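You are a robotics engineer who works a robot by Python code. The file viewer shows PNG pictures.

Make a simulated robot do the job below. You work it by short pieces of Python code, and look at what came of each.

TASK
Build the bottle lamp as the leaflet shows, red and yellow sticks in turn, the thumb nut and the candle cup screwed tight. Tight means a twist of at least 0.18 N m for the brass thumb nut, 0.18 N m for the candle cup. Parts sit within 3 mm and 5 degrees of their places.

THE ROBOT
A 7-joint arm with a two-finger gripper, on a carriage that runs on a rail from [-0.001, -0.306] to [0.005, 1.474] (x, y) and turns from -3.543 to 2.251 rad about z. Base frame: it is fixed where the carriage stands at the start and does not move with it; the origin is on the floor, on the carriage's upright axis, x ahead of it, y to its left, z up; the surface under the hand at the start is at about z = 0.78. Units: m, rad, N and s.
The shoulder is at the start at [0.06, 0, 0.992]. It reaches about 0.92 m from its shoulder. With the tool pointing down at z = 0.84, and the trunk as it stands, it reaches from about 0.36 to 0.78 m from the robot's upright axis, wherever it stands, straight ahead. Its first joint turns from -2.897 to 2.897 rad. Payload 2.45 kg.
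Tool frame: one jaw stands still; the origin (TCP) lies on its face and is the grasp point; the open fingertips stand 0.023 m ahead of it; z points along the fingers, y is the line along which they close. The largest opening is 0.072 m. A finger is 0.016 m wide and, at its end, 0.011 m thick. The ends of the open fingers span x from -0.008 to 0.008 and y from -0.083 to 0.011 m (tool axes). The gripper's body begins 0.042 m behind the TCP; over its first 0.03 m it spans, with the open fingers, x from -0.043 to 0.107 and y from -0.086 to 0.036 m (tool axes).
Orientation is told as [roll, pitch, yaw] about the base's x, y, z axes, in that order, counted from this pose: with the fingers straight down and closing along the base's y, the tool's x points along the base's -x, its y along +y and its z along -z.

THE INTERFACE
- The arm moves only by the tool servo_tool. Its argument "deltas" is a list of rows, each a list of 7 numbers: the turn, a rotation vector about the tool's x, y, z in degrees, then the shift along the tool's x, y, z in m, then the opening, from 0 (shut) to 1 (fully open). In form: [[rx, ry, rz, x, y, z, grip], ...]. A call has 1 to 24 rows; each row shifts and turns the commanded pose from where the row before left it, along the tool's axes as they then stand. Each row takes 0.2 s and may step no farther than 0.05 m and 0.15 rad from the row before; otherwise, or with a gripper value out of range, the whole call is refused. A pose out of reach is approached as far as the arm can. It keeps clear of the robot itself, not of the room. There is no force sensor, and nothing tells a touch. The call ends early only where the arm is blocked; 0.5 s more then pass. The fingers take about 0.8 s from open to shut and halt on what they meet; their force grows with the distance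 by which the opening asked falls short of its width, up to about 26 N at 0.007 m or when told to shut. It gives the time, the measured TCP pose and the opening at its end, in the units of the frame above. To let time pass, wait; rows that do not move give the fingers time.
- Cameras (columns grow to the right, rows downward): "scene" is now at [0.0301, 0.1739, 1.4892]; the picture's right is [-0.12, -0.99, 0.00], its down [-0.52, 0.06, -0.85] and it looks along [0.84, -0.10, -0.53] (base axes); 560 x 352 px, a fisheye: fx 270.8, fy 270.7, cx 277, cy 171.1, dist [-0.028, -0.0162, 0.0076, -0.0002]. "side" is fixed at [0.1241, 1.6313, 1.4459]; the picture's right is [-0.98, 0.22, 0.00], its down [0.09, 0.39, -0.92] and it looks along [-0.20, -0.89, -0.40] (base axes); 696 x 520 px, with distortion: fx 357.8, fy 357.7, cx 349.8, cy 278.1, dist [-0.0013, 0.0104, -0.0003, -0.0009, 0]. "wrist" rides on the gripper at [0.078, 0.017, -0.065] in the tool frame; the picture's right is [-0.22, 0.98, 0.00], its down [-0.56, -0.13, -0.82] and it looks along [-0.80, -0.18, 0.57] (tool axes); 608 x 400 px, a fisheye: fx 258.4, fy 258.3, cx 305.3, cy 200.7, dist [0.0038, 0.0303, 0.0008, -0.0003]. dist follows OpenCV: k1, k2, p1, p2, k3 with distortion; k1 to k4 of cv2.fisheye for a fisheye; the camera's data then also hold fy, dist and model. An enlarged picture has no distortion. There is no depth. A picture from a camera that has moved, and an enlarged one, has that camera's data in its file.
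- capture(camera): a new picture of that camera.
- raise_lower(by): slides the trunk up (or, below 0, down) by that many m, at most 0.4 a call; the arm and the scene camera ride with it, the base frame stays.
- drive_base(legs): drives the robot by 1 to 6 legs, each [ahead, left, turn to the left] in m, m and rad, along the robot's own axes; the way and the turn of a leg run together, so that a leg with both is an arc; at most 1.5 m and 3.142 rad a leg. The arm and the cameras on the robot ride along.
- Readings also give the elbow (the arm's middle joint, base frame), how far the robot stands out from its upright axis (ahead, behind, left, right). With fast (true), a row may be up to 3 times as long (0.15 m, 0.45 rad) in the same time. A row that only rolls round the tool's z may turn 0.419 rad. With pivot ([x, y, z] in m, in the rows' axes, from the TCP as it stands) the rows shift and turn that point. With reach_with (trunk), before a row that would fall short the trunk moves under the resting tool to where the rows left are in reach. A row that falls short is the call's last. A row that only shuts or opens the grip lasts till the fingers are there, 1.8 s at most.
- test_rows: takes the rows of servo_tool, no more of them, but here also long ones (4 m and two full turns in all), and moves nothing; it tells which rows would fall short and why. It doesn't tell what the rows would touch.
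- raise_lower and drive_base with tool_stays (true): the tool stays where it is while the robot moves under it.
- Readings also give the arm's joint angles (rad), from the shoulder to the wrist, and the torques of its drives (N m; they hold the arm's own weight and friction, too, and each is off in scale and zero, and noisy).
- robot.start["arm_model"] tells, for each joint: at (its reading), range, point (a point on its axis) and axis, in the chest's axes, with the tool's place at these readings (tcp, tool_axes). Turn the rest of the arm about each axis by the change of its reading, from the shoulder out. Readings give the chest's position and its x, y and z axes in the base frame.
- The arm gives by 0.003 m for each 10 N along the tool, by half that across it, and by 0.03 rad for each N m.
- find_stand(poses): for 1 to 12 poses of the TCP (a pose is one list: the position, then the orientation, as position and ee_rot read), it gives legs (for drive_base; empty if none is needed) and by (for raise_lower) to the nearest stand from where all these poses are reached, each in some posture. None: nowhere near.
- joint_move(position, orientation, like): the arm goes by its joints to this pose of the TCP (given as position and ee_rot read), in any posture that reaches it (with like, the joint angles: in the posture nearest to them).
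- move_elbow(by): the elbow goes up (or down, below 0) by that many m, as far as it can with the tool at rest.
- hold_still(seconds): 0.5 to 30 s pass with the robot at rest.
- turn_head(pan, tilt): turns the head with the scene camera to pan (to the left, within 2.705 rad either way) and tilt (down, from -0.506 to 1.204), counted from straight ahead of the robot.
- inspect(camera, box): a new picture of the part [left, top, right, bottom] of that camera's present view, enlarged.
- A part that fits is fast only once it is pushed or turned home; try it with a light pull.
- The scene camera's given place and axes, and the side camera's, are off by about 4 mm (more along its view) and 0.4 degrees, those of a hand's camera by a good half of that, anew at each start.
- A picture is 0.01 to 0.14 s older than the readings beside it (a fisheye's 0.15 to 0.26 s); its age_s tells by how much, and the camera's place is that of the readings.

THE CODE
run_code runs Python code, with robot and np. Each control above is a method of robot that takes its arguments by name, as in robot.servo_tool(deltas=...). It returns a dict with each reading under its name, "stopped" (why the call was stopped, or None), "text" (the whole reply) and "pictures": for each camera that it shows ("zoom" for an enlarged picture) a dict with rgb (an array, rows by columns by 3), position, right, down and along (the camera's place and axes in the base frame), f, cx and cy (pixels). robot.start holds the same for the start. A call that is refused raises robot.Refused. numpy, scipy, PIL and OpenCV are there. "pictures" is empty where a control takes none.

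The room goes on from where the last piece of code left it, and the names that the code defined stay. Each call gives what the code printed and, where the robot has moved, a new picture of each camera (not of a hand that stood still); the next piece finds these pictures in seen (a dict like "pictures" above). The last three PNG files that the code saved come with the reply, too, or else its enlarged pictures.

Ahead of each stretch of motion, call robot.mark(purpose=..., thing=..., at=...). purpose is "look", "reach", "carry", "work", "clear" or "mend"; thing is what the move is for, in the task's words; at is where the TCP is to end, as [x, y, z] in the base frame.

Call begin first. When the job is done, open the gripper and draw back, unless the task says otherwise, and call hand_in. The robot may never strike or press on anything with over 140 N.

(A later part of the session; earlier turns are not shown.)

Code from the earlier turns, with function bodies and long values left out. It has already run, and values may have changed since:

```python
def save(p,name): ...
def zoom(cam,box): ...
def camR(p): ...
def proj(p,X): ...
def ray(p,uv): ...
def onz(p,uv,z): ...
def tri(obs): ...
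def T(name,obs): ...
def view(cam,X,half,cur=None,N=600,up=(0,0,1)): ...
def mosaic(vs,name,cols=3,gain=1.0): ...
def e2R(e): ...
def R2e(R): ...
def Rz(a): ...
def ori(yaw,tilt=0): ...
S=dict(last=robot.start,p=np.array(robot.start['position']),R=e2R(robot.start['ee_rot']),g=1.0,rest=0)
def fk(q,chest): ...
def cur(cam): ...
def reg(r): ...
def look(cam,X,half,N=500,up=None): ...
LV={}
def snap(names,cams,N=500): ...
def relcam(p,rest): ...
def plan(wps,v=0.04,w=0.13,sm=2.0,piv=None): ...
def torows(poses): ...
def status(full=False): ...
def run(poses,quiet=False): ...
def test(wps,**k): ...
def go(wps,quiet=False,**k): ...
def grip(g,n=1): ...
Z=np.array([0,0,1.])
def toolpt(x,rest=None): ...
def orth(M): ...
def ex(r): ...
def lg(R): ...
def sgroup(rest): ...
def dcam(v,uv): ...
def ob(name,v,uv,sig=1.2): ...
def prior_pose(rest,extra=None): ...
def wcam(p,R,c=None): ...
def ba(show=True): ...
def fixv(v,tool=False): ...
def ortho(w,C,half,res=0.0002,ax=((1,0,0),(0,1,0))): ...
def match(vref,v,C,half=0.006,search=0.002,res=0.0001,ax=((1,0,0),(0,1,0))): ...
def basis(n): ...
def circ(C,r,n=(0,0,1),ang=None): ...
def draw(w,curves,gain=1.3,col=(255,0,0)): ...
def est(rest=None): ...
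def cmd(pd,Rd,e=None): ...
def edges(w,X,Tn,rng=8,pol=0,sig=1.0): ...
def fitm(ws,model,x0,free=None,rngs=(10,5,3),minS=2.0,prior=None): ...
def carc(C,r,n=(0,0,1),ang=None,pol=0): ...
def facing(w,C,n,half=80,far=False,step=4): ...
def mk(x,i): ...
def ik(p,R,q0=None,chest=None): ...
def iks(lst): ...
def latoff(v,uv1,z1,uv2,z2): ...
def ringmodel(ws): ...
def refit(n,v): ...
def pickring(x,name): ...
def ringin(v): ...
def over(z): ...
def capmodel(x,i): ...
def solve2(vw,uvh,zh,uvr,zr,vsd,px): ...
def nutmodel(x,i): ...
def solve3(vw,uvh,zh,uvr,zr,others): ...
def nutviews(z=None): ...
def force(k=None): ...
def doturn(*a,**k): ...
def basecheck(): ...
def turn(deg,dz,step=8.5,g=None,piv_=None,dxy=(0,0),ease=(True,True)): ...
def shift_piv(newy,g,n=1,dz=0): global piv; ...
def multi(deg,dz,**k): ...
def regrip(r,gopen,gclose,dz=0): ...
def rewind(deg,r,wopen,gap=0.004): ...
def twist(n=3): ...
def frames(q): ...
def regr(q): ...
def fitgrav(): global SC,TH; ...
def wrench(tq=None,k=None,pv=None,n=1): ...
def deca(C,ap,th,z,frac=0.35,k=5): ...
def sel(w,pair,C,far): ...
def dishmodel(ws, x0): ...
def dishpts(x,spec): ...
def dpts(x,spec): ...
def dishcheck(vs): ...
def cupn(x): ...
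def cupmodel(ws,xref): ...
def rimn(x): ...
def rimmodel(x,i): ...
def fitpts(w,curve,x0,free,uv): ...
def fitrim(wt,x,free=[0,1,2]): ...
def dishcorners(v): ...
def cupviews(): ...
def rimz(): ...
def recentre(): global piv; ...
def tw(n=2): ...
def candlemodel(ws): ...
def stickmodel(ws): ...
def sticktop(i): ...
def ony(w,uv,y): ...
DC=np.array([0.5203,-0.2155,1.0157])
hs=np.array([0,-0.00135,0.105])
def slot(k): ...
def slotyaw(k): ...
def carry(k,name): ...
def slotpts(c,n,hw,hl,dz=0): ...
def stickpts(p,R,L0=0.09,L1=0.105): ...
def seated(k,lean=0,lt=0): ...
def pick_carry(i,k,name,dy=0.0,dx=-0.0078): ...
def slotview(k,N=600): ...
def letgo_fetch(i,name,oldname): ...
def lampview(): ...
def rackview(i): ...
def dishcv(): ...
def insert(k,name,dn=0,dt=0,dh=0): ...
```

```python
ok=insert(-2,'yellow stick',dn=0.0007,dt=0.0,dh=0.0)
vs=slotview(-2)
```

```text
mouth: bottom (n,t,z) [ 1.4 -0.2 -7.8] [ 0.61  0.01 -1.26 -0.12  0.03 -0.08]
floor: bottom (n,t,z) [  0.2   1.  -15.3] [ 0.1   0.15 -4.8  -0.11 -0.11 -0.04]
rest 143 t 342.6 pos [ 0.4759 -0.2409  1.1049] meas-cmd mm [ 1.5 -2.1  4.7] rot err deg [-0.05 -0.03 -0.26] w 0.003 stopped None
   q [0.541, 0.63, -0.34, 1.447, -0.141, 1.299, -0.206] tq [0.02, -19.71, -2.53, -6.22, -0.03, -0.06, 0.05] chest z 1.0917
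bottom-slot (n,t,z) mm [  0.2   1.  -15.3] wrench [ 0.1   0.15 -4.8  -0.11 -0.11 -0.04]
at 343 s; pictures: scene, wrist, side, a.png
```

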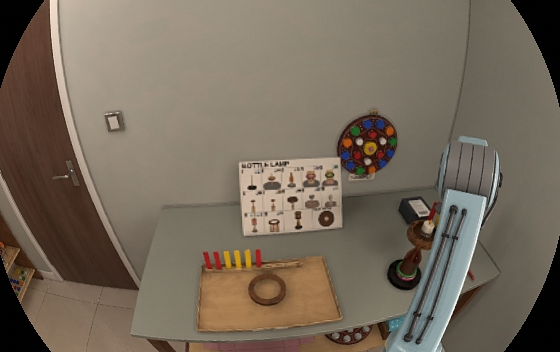

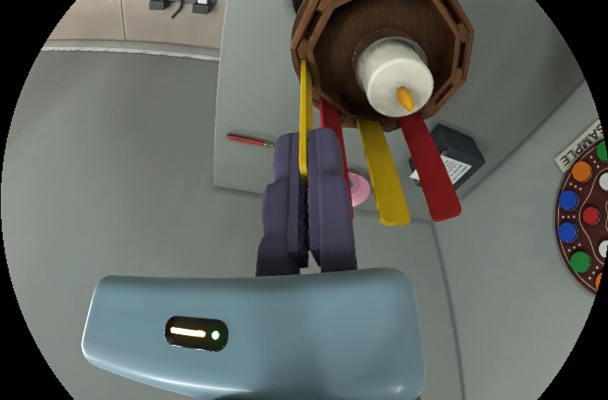

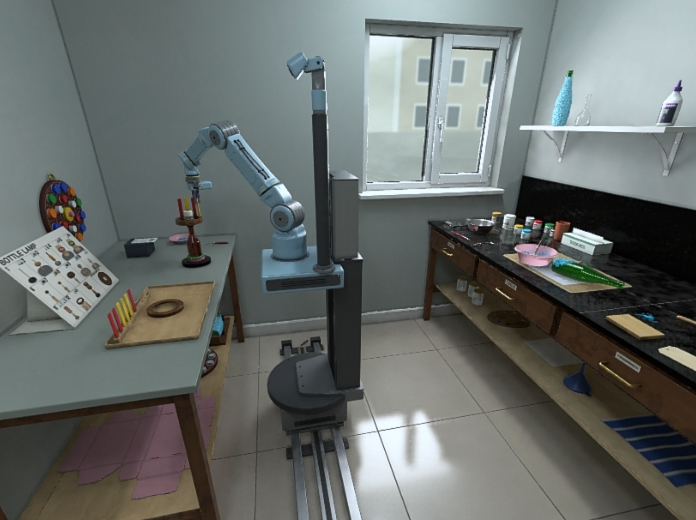

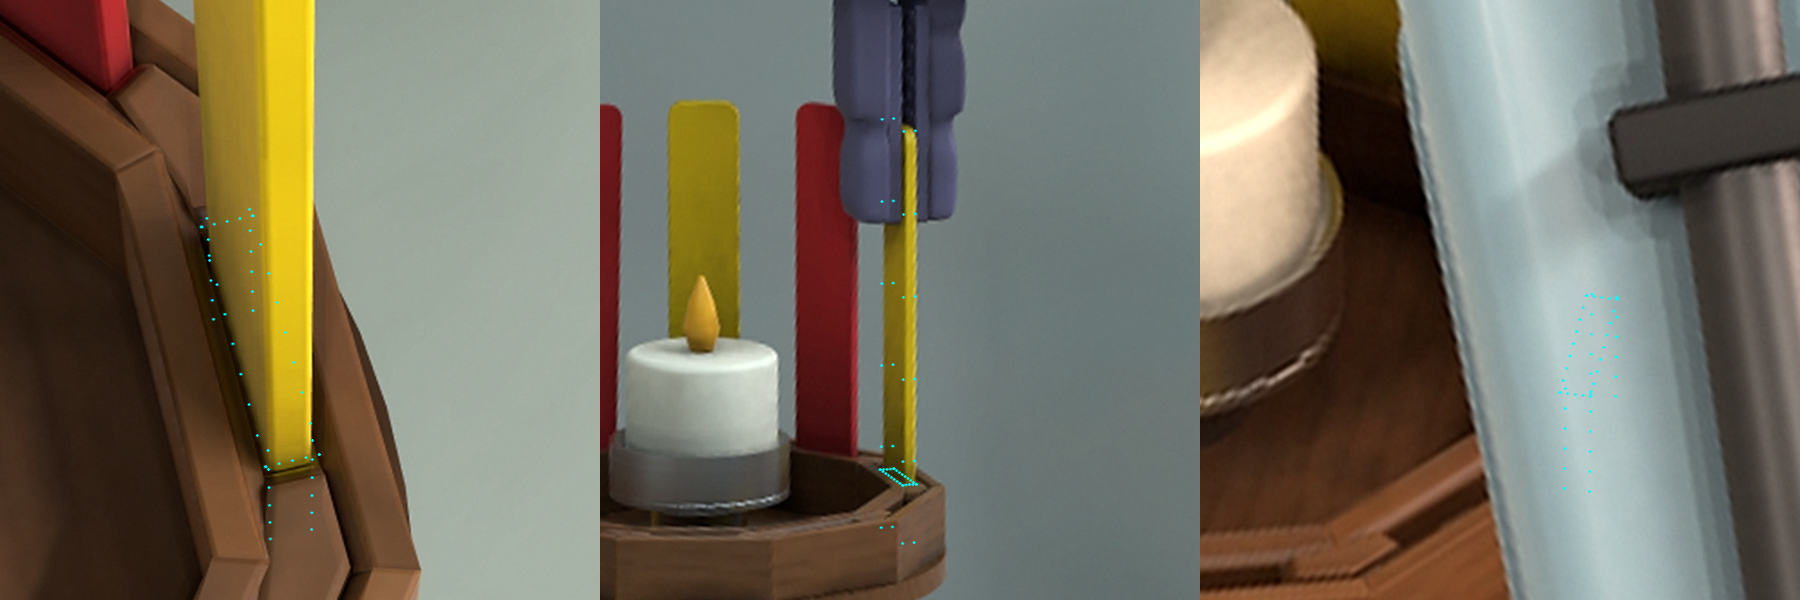

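```python
OFFR=np.array([0.0014,-0.0018,0.004])
letgo_fetch(5,'red stick','yellow stick')
rackview(5)
```

```text
rest 145 t 348.5 pos [0.6561 0.318  0.8895] meas-cmd mm [ 2.5 -1.4  3.1] rot err deg [ 0.    0.17 -0.13] w 0.0149 stopped None
   q [-0.468, 1.04, -0.346, 1.347, 0.152, 0.963, 1.318] tq [-0.23, -26.58, -3.22, -6.27, 0.03, 0.11, -0.07] chest z 1.0917
tcp - sticktop mm [ 5.8 -0.5  1. ]
at 348 s; pictures: scene, wrist, side, a.png
```

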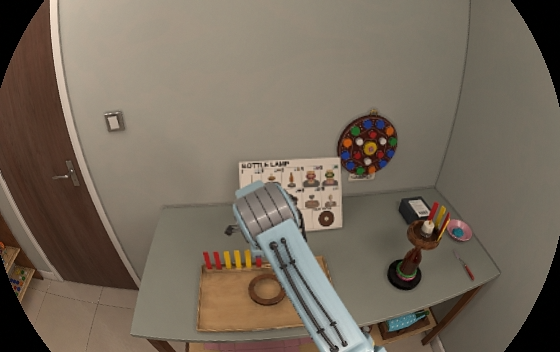

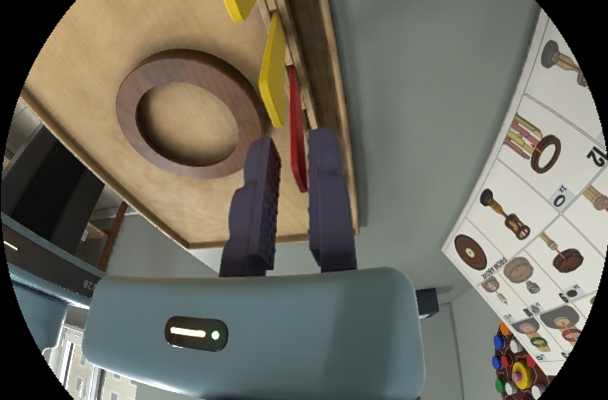

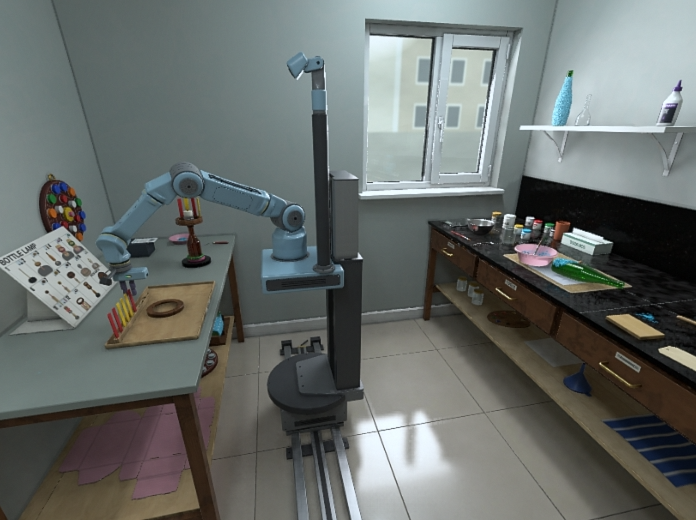

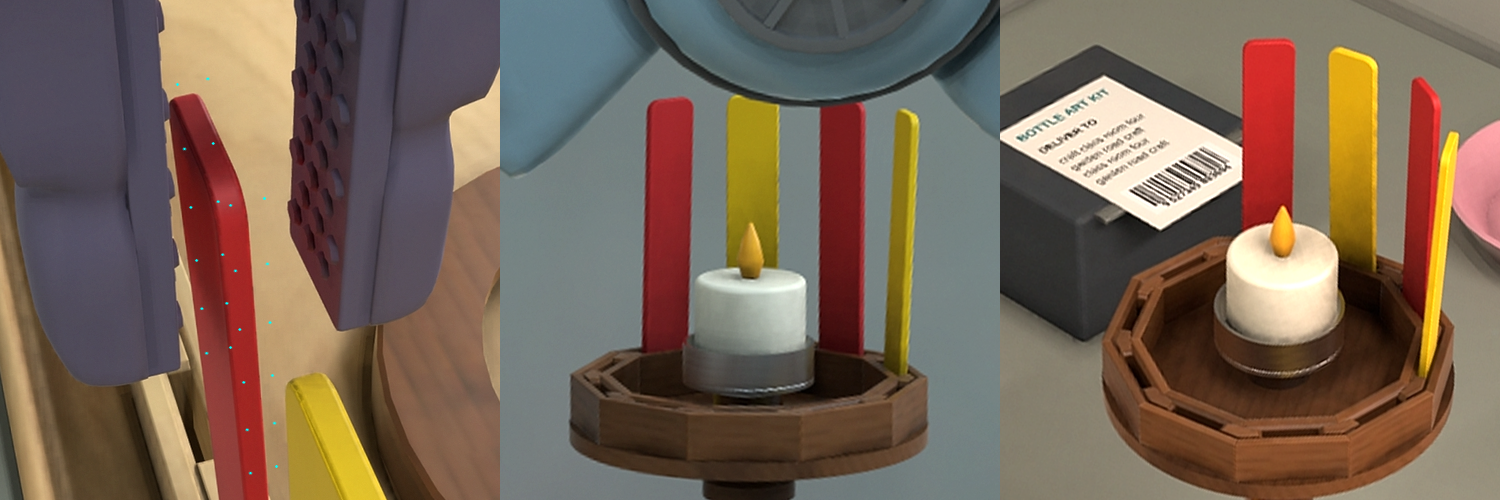

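```python
ws=[fixv(look(cam,DC+0.045*Z,0.07,N=900)) for cam in('side','scene')]
mosaic([draw(w,[seated(k) for k in(0,-1,1,-2)],col=(0,255,255)) for w in ws],'a.png',2)
print([k for k in LV if k[0]=='ring'])
```

```text
[('ring', 'wrist', 0), ('ring', 'side', 0), ('ring', 'scene', 0), ('ring', 'wrist', 2), ('ring', 'scene', 2), ('ring', 'wrist', 3), ('ring', 'scene', 3), ('ring', 'wrist', 7), ('ring', 'scene', 7), ('ring', 'wrist', 127), ('ring', 'wrist', 133), ('ring', 'wrist', 139), ('ring', 'wrist', 145)]
at 348 s; pictures: a.png
```

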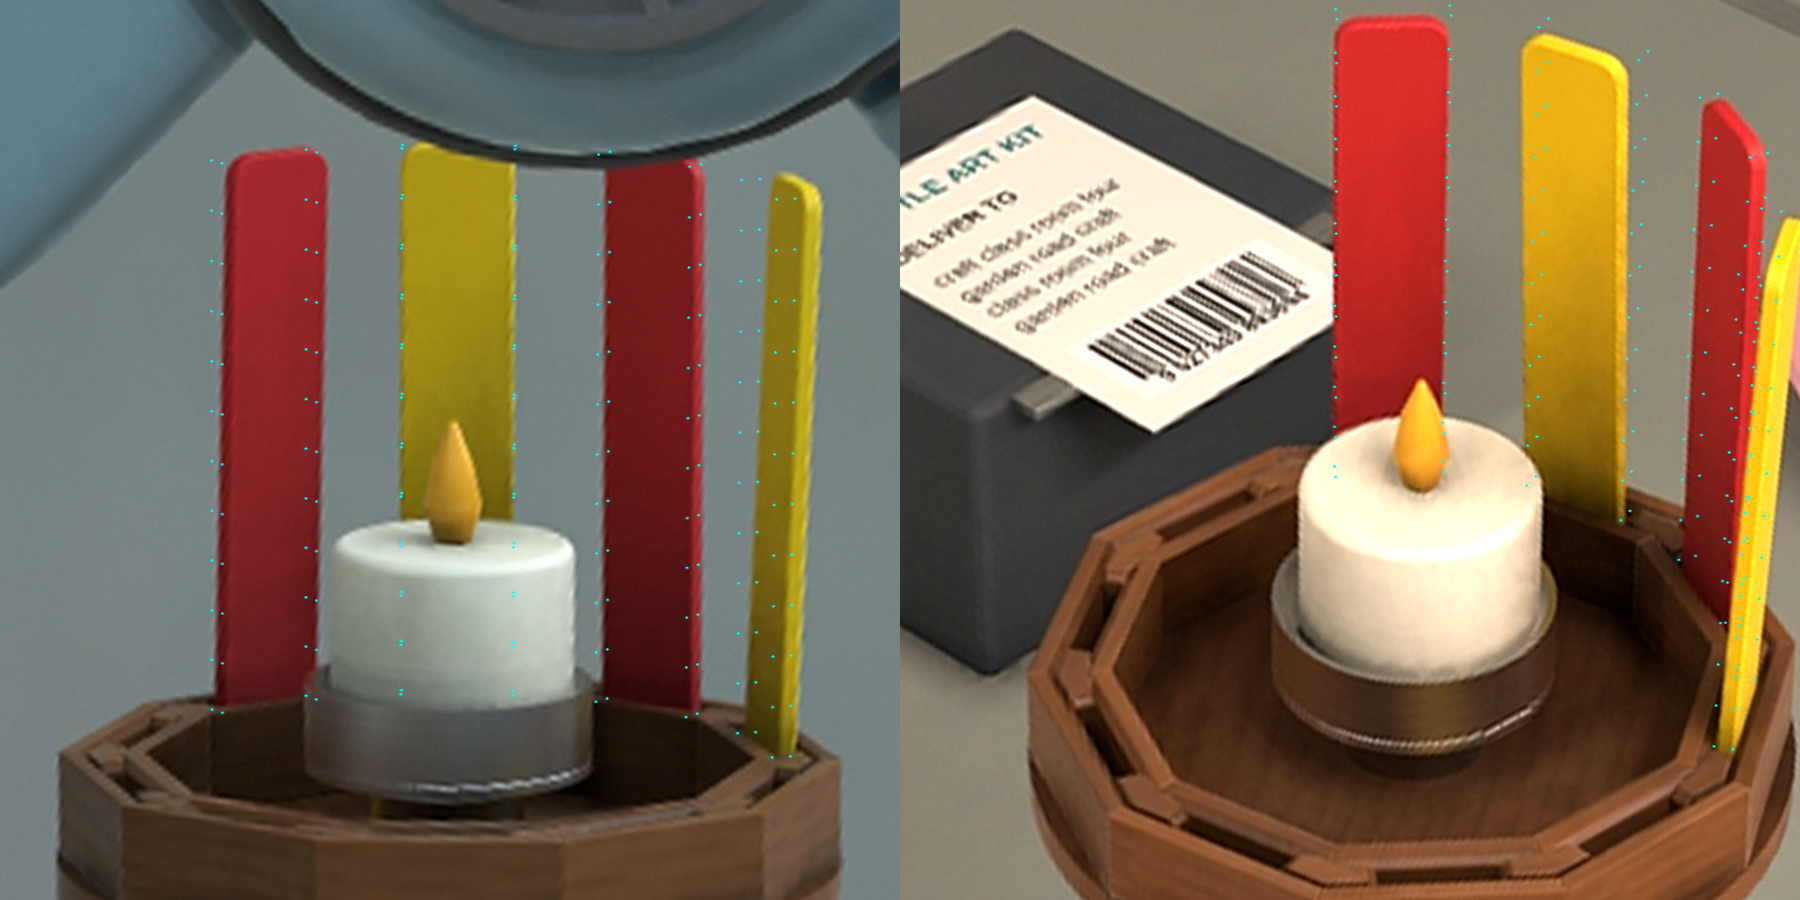

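```python
rw=[fixv(LV['ring','wrist',k]) for k in(127,133,145)]
for w in rw: print(w['position'])
mosaic([np.clip(255*(w['rgb']/255.)**0.55,0,255).astype(np.uint8) for w in rw[1:]],'a.png',2)
```

```text
[0.6696 0.3205 0.9525]
[0.6694 0.3566 0.9537]
[0.6711 0.3943 0.9528]
at 348 s; pictures: a.png
```

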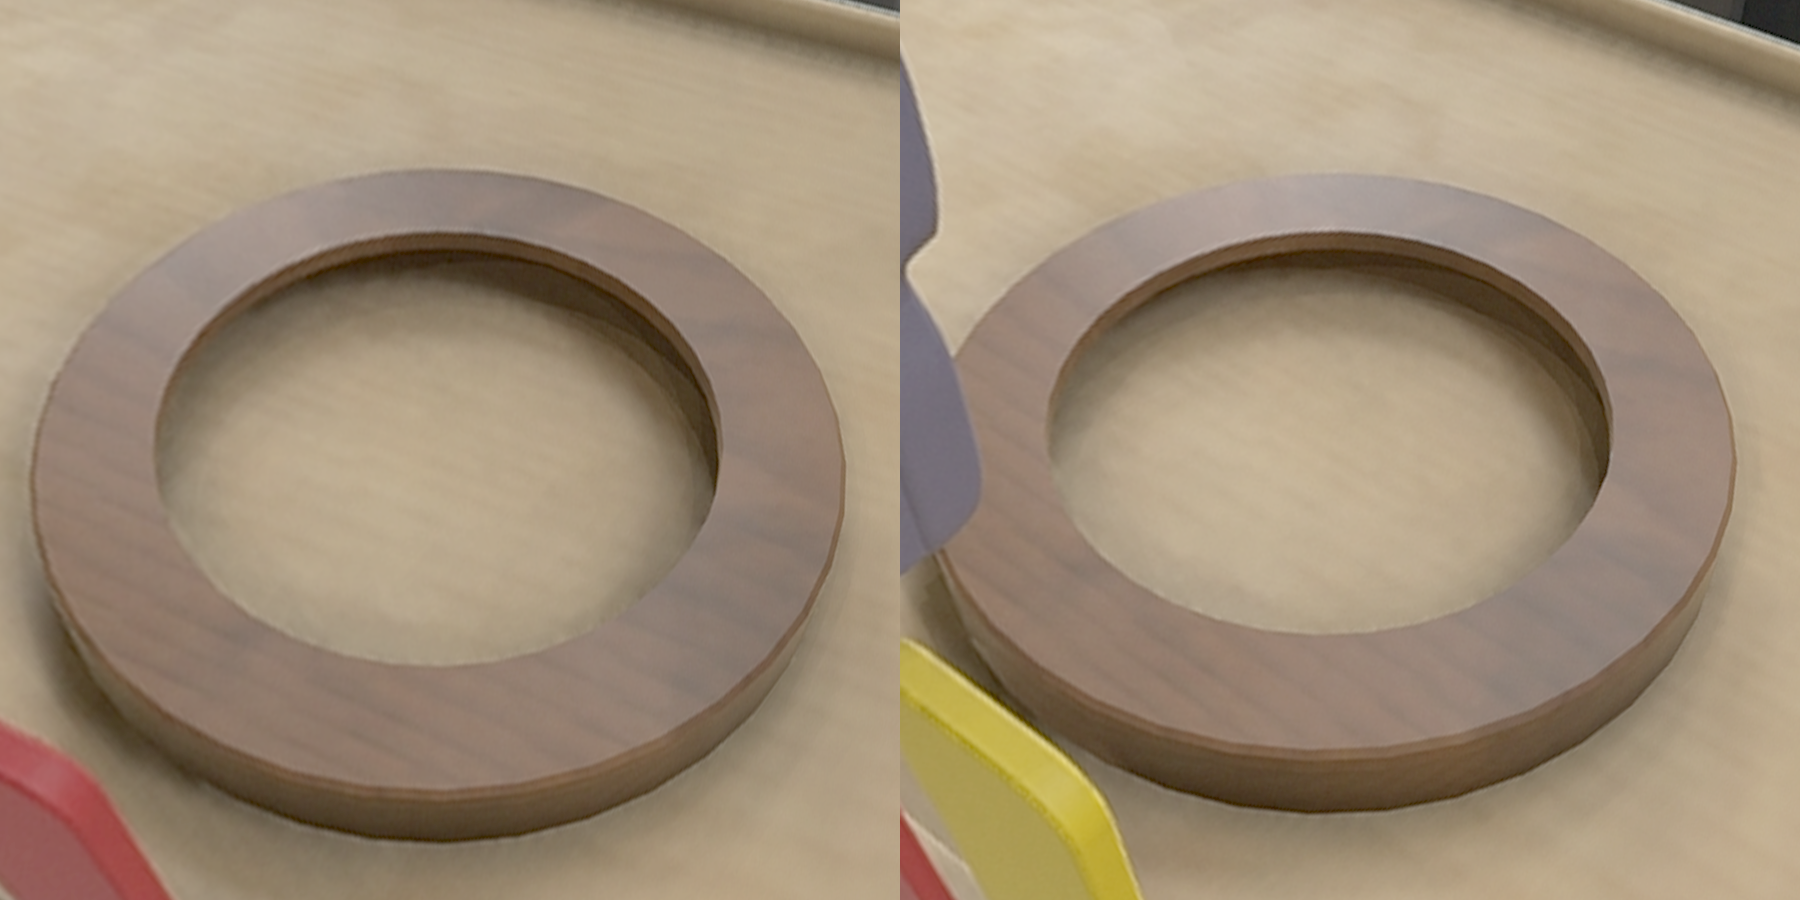

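```python
pick_carry(5,-3,'red stick',dy=-0.001,dx=-0.0075)
vs=slotview(-3)
```

```text
w 0.0029 tcp-top [-2.3 -1.4  0.3]
rest 147 t 353.8 pos [ 0.4695 -0.2093  1.1284] meas-cmd mm [ 0.2 -1.6  3.3] rot err deg [ 0.2  -0.26 -0.13] w 0.003 stopped None
   q [0.382, 0.576, -0.52, 1.517, -0.066, 1.335, 0.363] tq [-0.36, -20.68, -3.04, -7.11, -0.03, 0.01, 0.04] chest z 1.0917
bottom-slot (n,t,z) mm [-0.  -0.1  8. ] wrench [-0.    0.91 -0.63 -0.32 -0.09 -0.02]
at 354 s; pictures: scene, wrist, side, a.png
```

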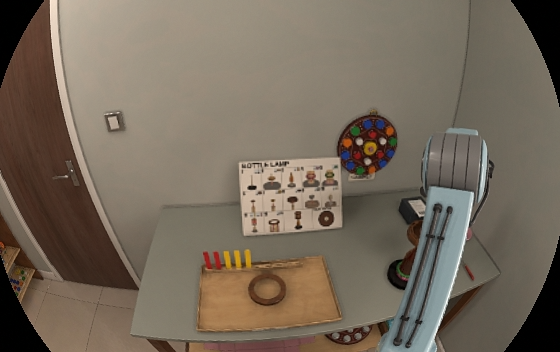

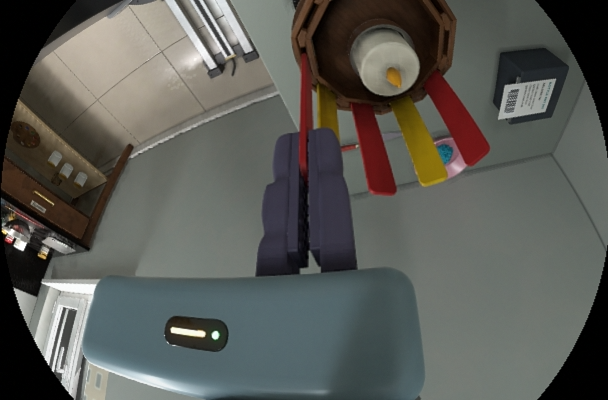

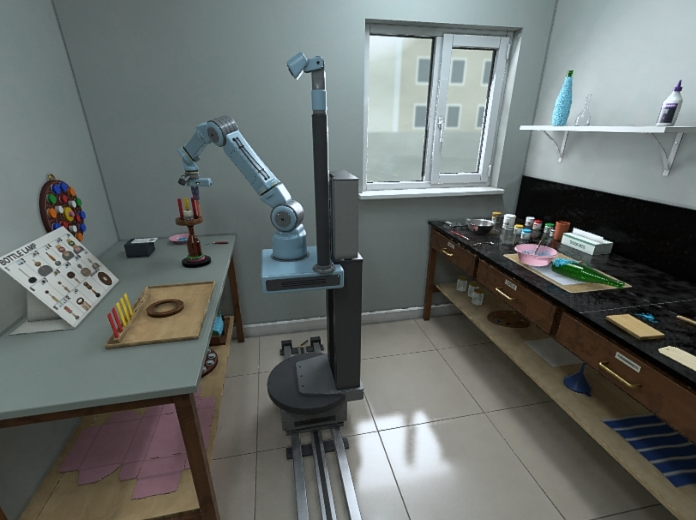

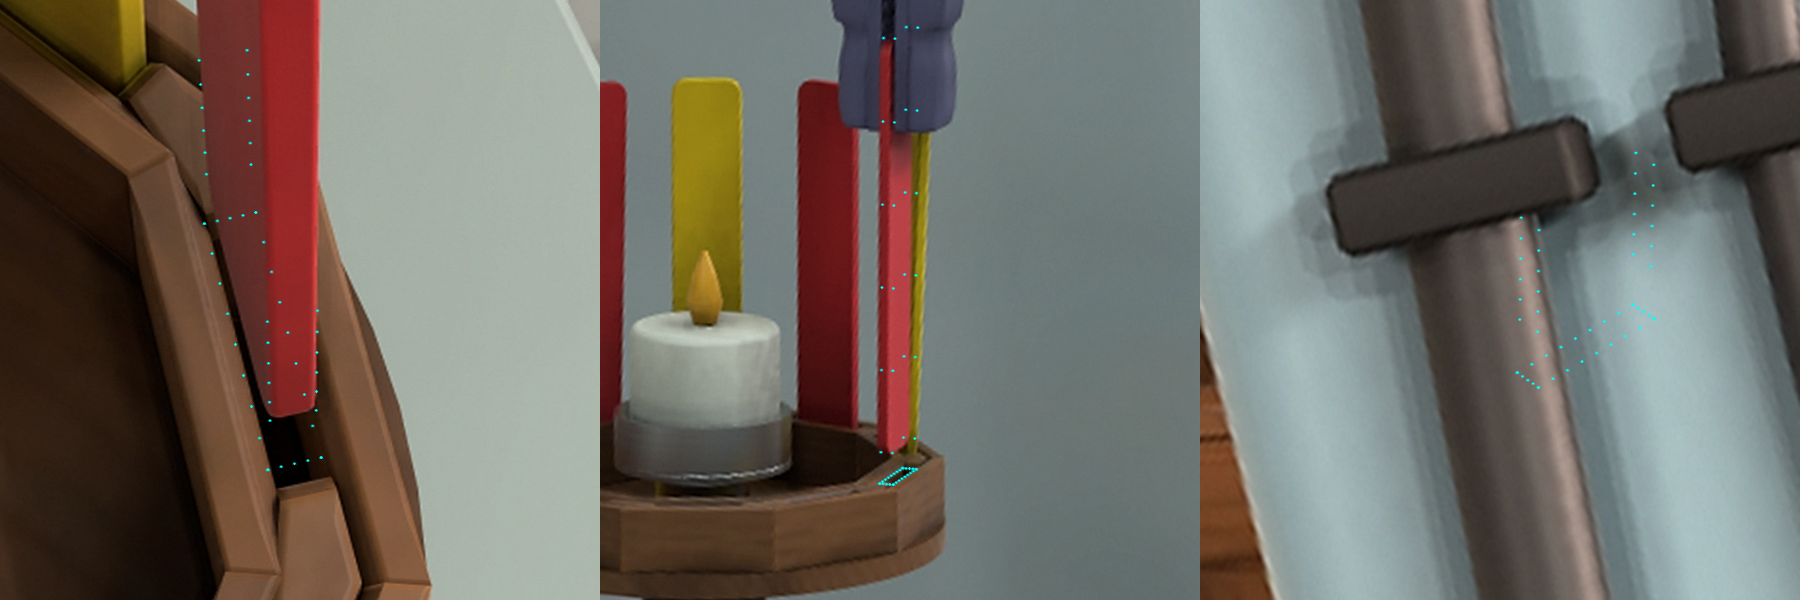

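```python
def insert(k,name,dn=0,dt=0,dh=0,bias=0.0008):
    c,n=slot(k); t=np.cross(Z,n); p,R=est(); h=(p+R@hs-c)[2]+dh
    robot.mark(purpose='carry',thing=name,at=list(c-0.0152*Z-S['R']@hs))
    p0=S['p']+dn*n+dt*t
    go([(p0-0.5*h*Z,S['R'],None),(p0-(h+0.0065)*Z,S['R'],None)],v=0.007,sm=0.8,quiet=True)
    W=wrench(pv=hs); p,R=est(); b=p+R@hs-c
    print('mouth: bottom (n,t,z)',np.round(np.array([b@n,b@t,b[2]])*1000,1),W)
    if abs(W[2])>3.5 or np.hypot(W[0],W[1])>2.5: print('RESISTANCE'); return False
    go([(p0+bias*S['R'][:,1]-(h+0.0152+0.0014)*Z,S['R'],None)],v=0.006,sm=0.6,quiet=True)
    W=wrench(pv=hs); p,R=est(); b=p+R@hs-c
    print('floor: bottom (n,t,z)',np.round(np.array([b@n,b@t,b[2]])*1000,1),W); status()
    return True
ok=insert(-3,'red stick',dn=0.0001,dt=-0.0003,dh=0.0)
vs=slotview(-3)
```

```text
mouth: bottom (n,t,z) [-0.5 -0.4 -8. ] [ 1.45  1.57 -0.27 -0.23  0.06 -0.07]
floor: bottom (n,t,z) [ -0.1   0.  -13.5] [ 2.64  0.13 -5.79 -0.18  0.18 -0.08]
rest 149 t 355.6 pos [ 0.4699 -0.2096  1.1067] meas-cmd mm [-0.1 -2.1  6.2] rot err deg [-0.04  0.12 -0.13] w 0.0033 stopped None
   q [0.382, 0.599, -0.515, 1.55, -0.033, 1.269, 0.377] tq [-0.87, -17.73, -2.09, -6.6, 0.3, -0.1, 0.1] chest z 1.0918
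bottom-slot (n,t,z) mm [ -0.1   0.  -13.5] wrench [ 2.64  0.13 -5.79 -0.18  0.18 -0.08]
at 356 s; pictures: scene, wrist, side, a.png
```

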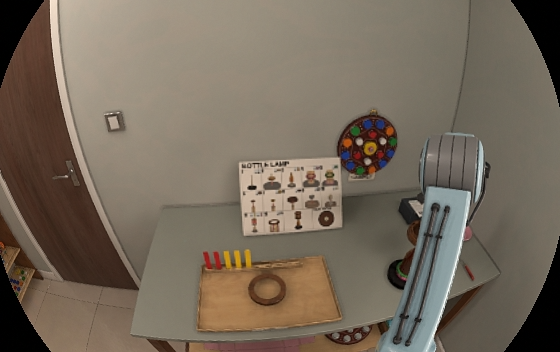

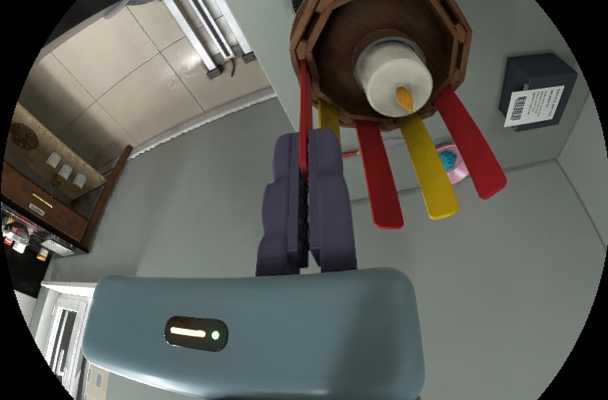

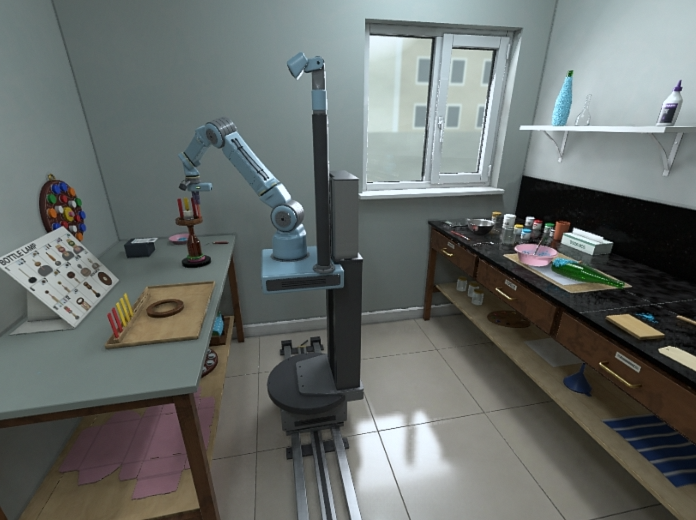

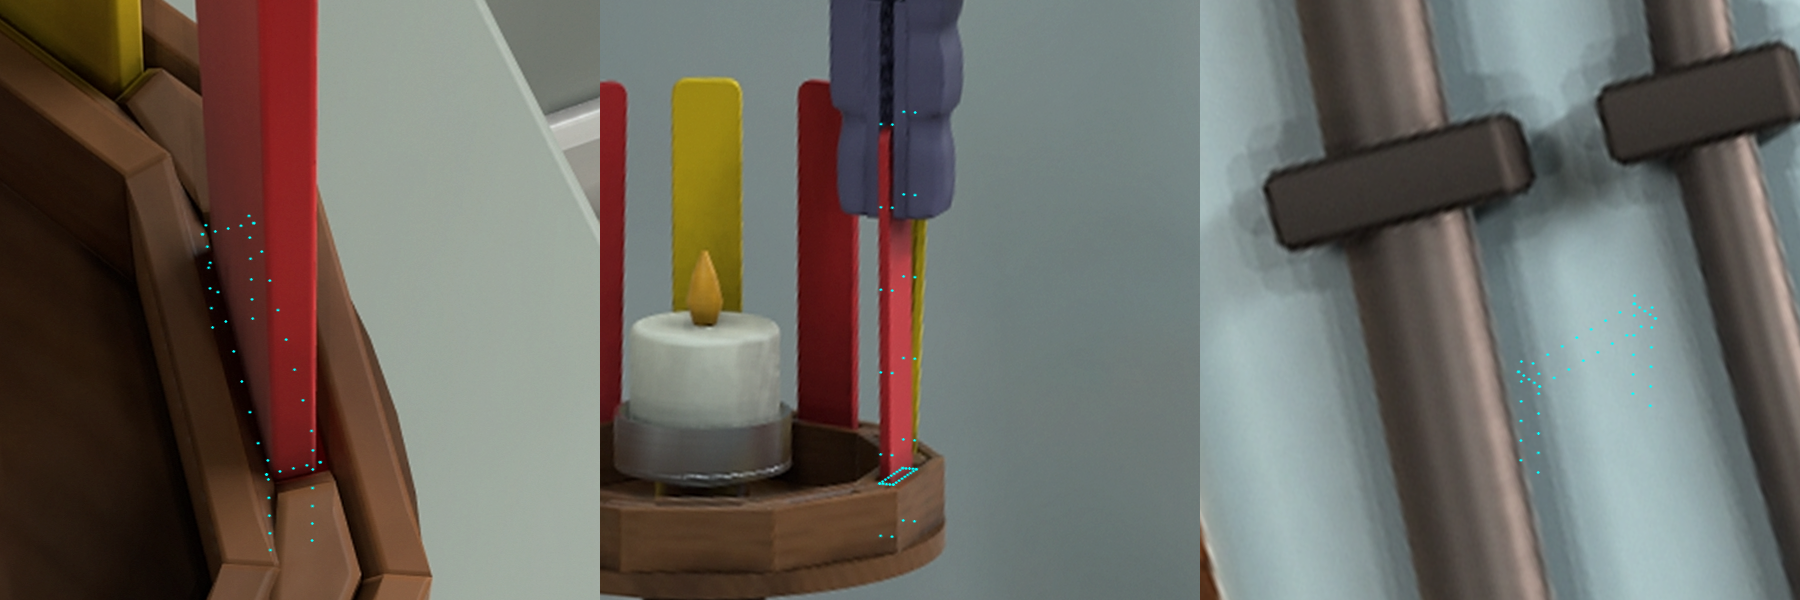

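```python
OFFR=np.array([0.0012,-0.0008,0.004])
letgo_fetch(4,'yellow stick','red stick')
rackview(4)
ws=[fixv(look(cam,DC+0.045*Z,0.075,N=800)) for cam in('side','scene')]
mosaic([draw(w,[seated(k) for k in(0,-1,1,-2,-3)],col=(0,255,255)) for w in ws],'b.png',2)
```

```text
rest 151 t 361.7 pos [0.6568 0.3529 0.8885] meas-cmd mm [ 3.  -1.5  2.1] rot err deg [-0.17  0.   -0.24] w 0.0139 stopped None
   q [-0.524, 1.07, -0.361, 1.29, 0.154, 1.002, 1.367] tq [0.47, -26.85, -3.38, -6.73, 0.12, 0.13, -0.03] chest z 1.0917
tcp - sticktop mm [ 6.1 -1.1 -0.6]
at 362 s; pictures: scene, wrist, side, a.png, b.png
```

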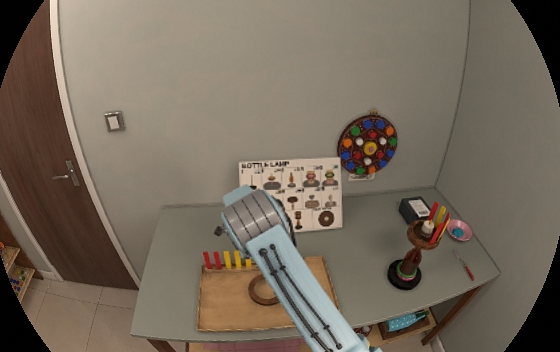

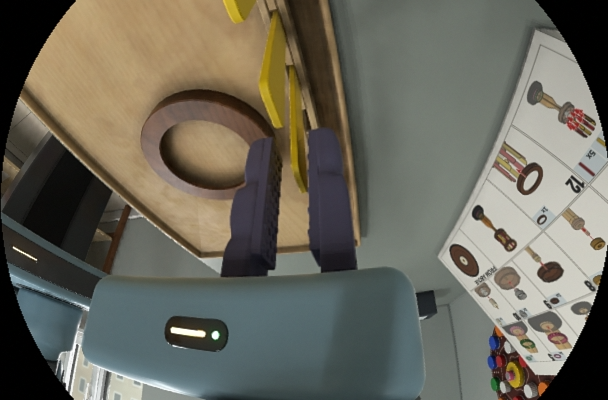

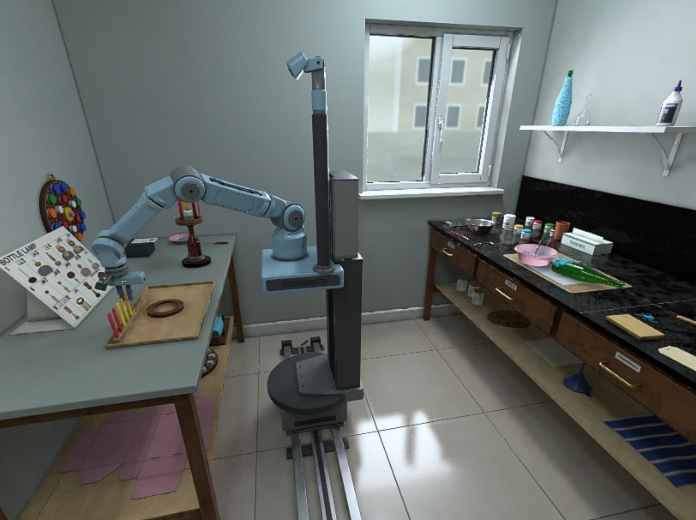

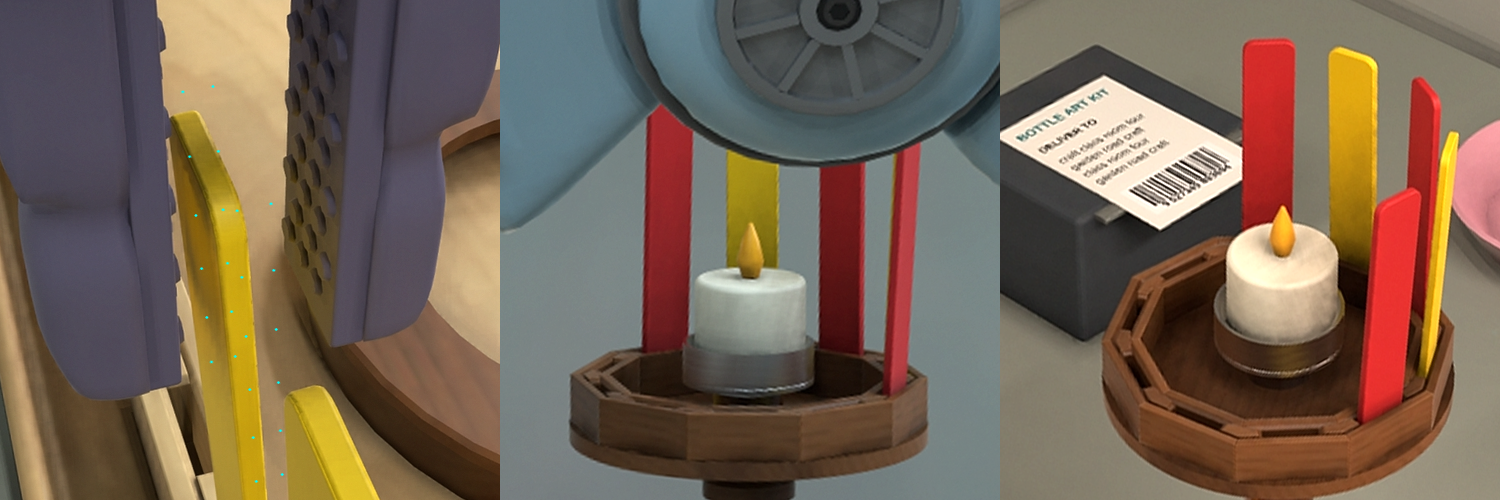

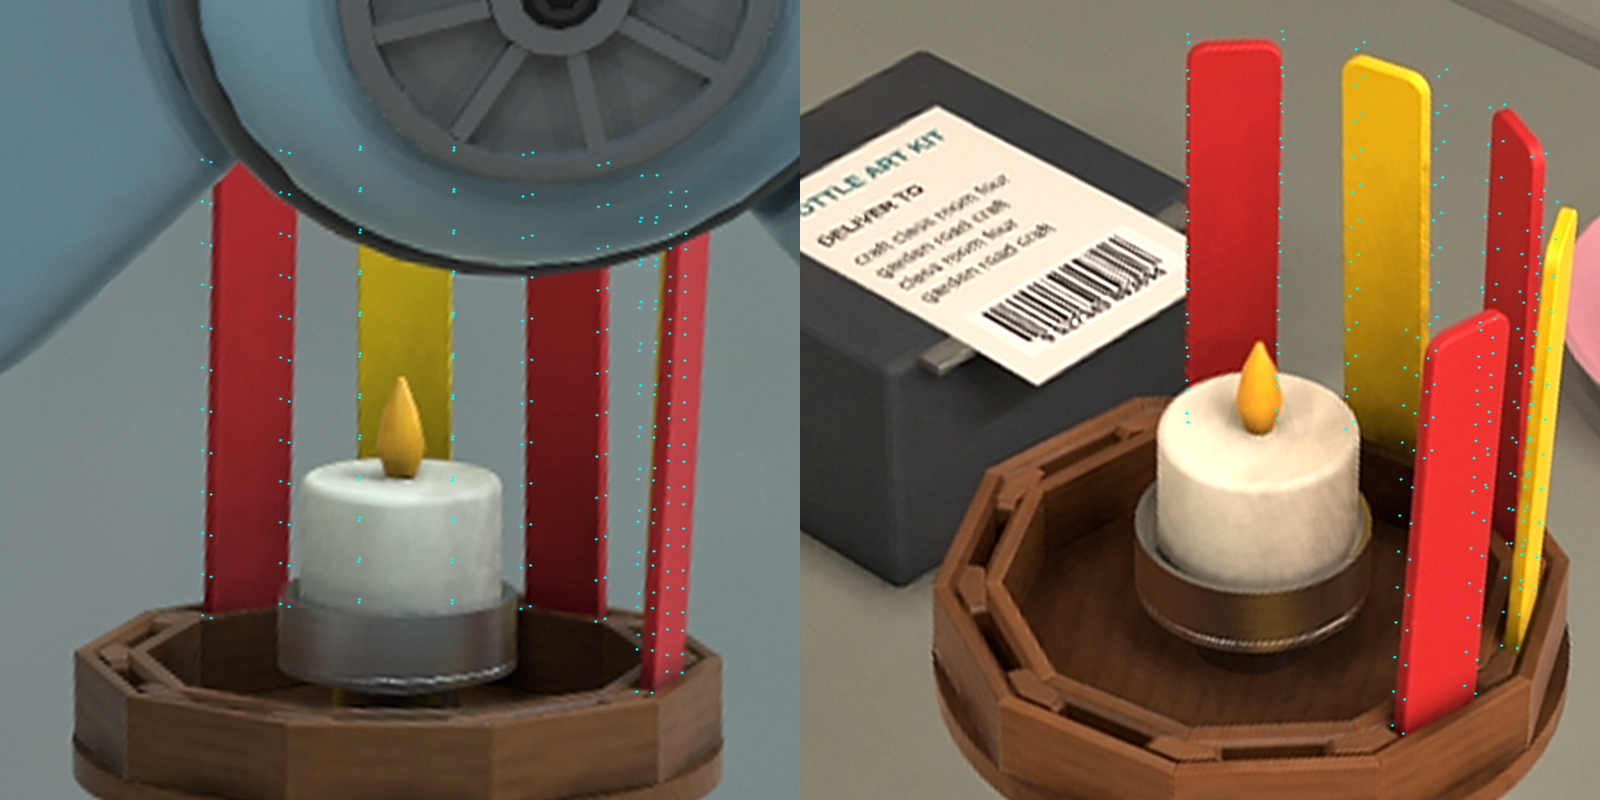

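```python
pick_carry(4,2,'yellow stick',dy=-0.0005,dx=-0.0072)
vs=slotview(2)
```

```text
w 0.0032 tcp-top [-0.9 -1.5  0.5]
rest 153 t 367.3 pos [ 0.5734 -0.2236  1.1285] meas-cmd mm [ 1.  -2.3  3.4] rot err deg [-0.23  0.03 -0.3 ] w 0.0029 stopped None
   q [0.412, 0.805, -0.456, 1.065, -0.145, 1.595, 0.414] tq [0.4, -24.35, -3.58, -8.09, -0.1, 0.18, -0.01] chest z 1.0917
bottom-slot (n,t,z) mm [ 0.4 -1.3  7.9] wrench [ 0.3  -0.51 -0.11  0.19  0.13  0.01]
at 367 s; pictures: scene, wrist, side, a.png
```

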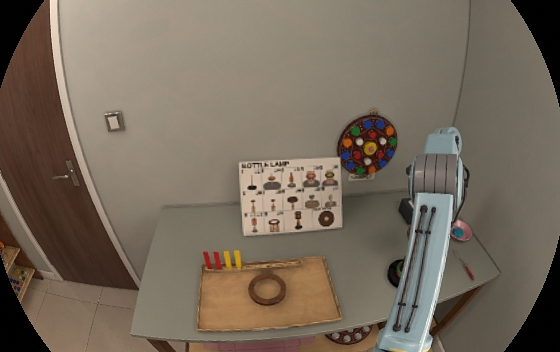

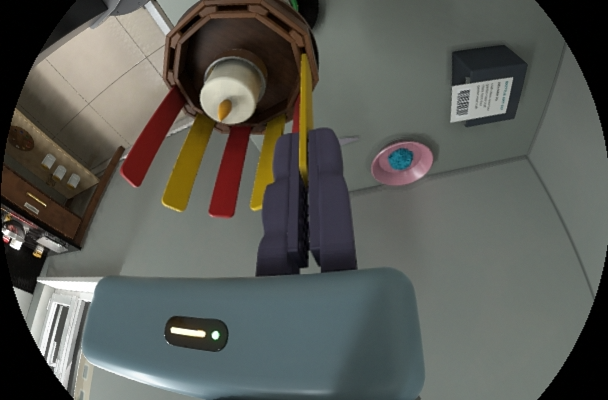

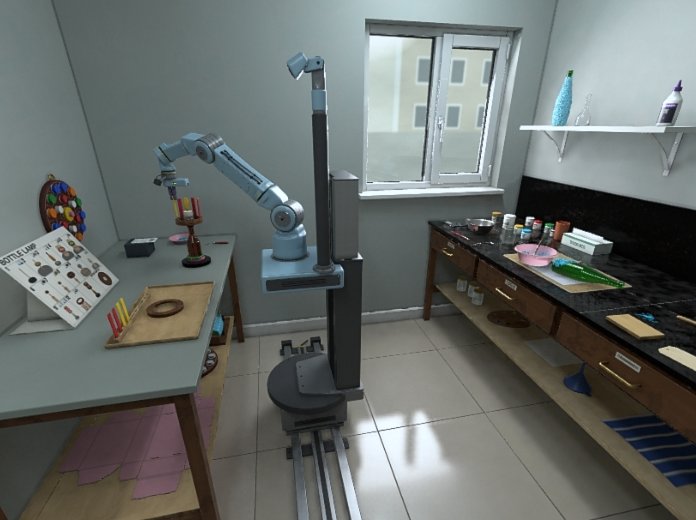

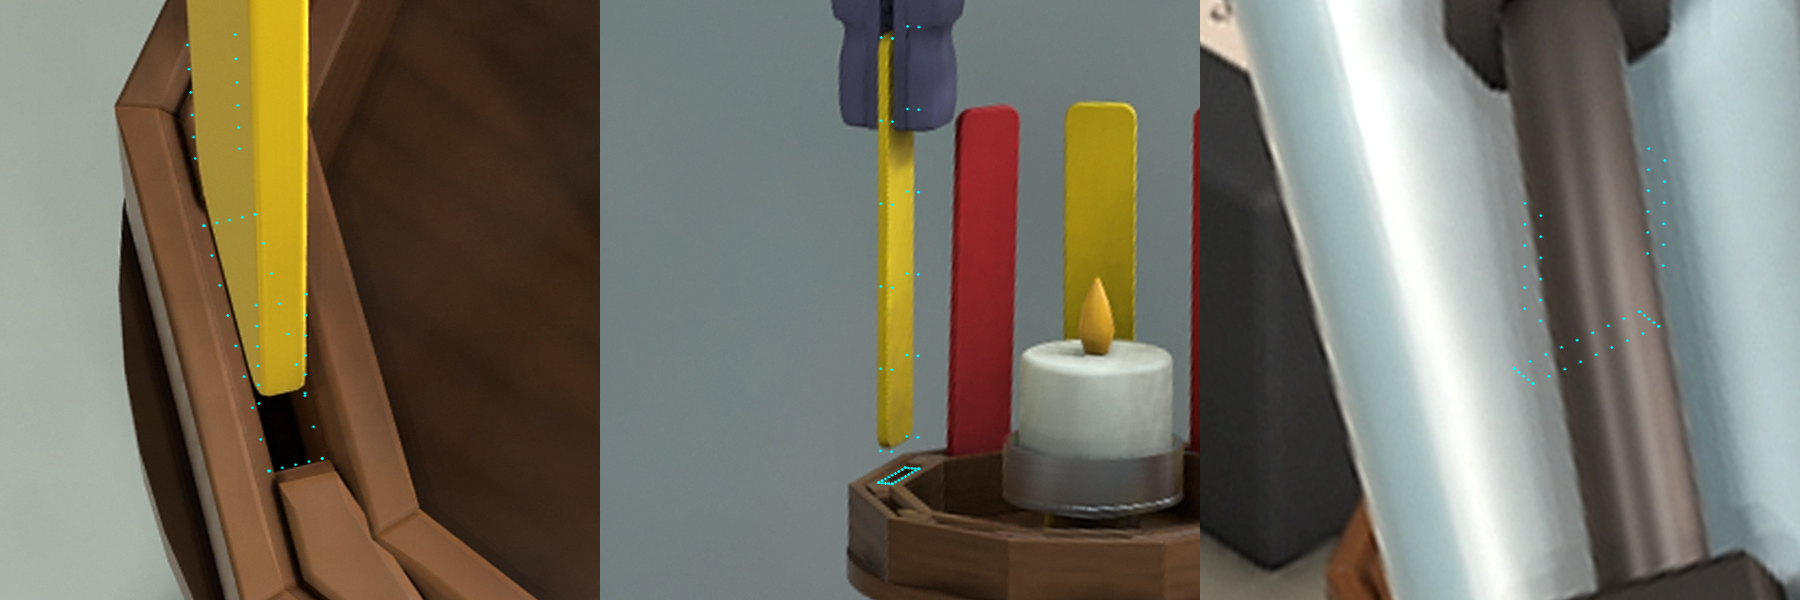

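```python
ok=insert(2,'yellow stick',dn=-0.0008,dt=0.0008,dh=0.0,bias=0.0)
vs=slotview(2)
```

```text
mouth: bottom (n,t,z) [ 0.1 -0.8 -7.4] [ 0.42  0.65  0.13  0.06 -0.05  0.01]
floor: bottom (n,t,z) [ -0.5  -0.8 -15.4] [ 0.19  2.81 -2.28 -0.12  0.09 -0.05]
rest 155 t 369.6 pos [ 0.5721 -0.222   1.1042] meas-cmd mm [ 0.4 -1.6  3.6] rot err deg [-0.46  0.   -0.19] w 0.0029 stopped None
   q [0.401, 0.815, -0.454, 1.119, -0.108, 1.511, 0.44] tq [-1.48, -23.49, -2.55, -6.68, 0.37, 0.7, 0.06] chest z 1.0917
bottom-slot (n,t,z) mm [ -0.5  -0.8 -15.4] wrench [ 0.19  2.81 -2.28 -0.12  0.09 -0.05]
at 370 s; pictures: scene, wrist, side, a.png
```

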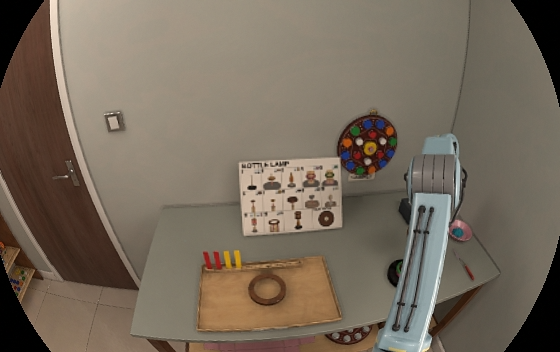

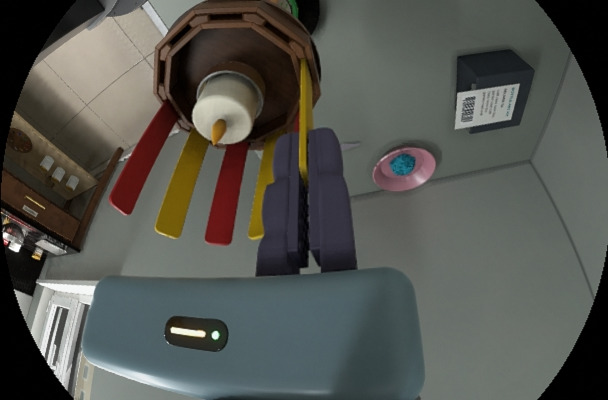

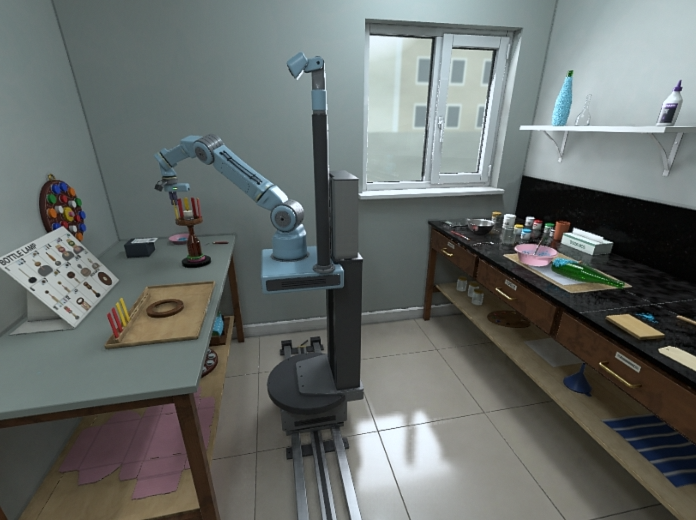

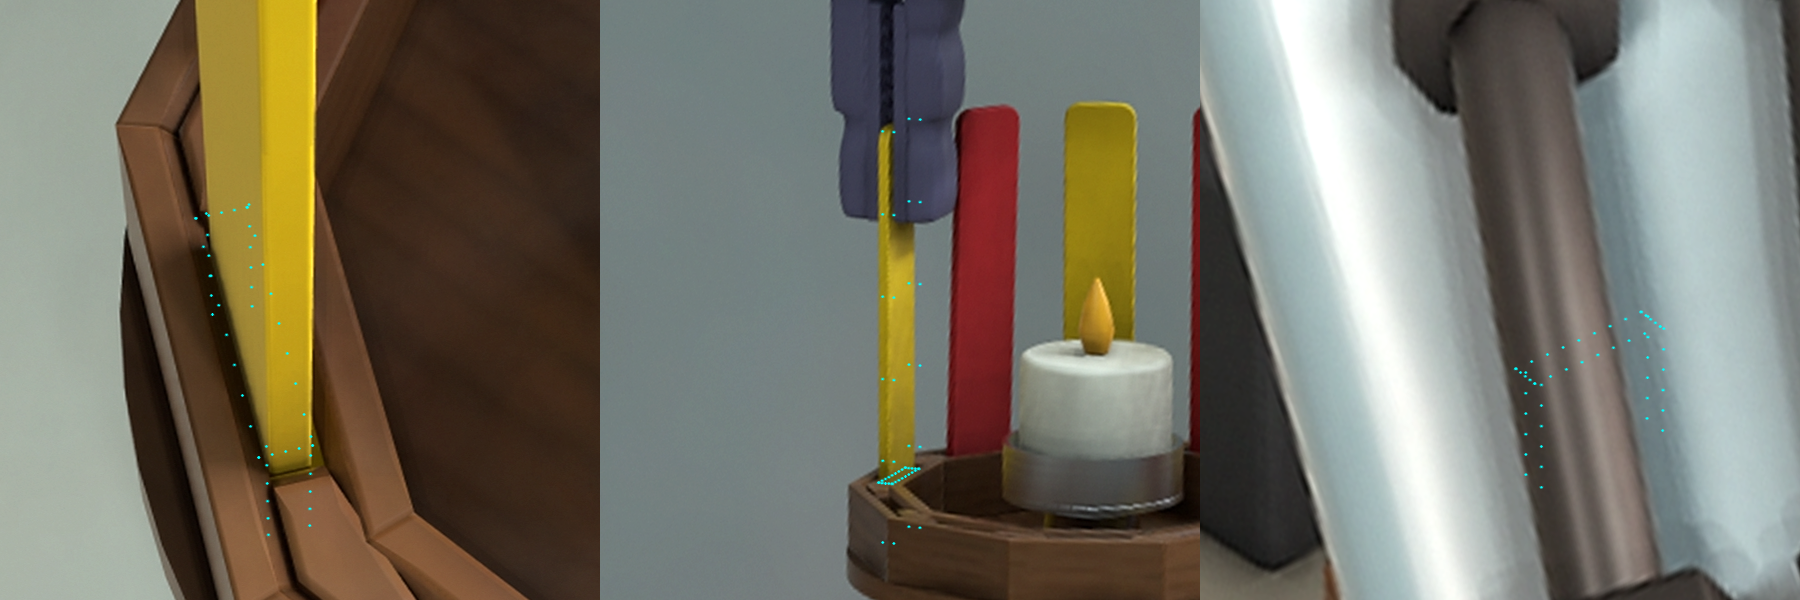

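```python
OFFR=np.array([0.0008,-0.0004,0.0035])
letgo_fetch(3,'yellow stick','yellow stick')
rackview(3)
mosaic([np.clip(255*(LV['ring','wrist',S['rest']]['rgb']/255.)**0.55,0,255).astype(np.uint8)],'b.png',1)
```

```text
rest 157 t 375.6 pos [0.6587 0.3886 0.8892] meas-cmd mm [ 4.5 -1.5  2.3] rot err deg [ 0.23  0.23 -0.18] w 0.0138 stopped None
   q [-0.562, 1.098, -0.358, 1.215, 0.131, 1.054, 1.419] tq [0.34, -28.01, -3.31, -6.96, 0.15, 0.08, 0.13] chest z 1.0916
tcp - sticktop mm [ 8.1 -1.1  0.2]
at 376 s; pictures: scene, wrist, side, a.png, b.png
```

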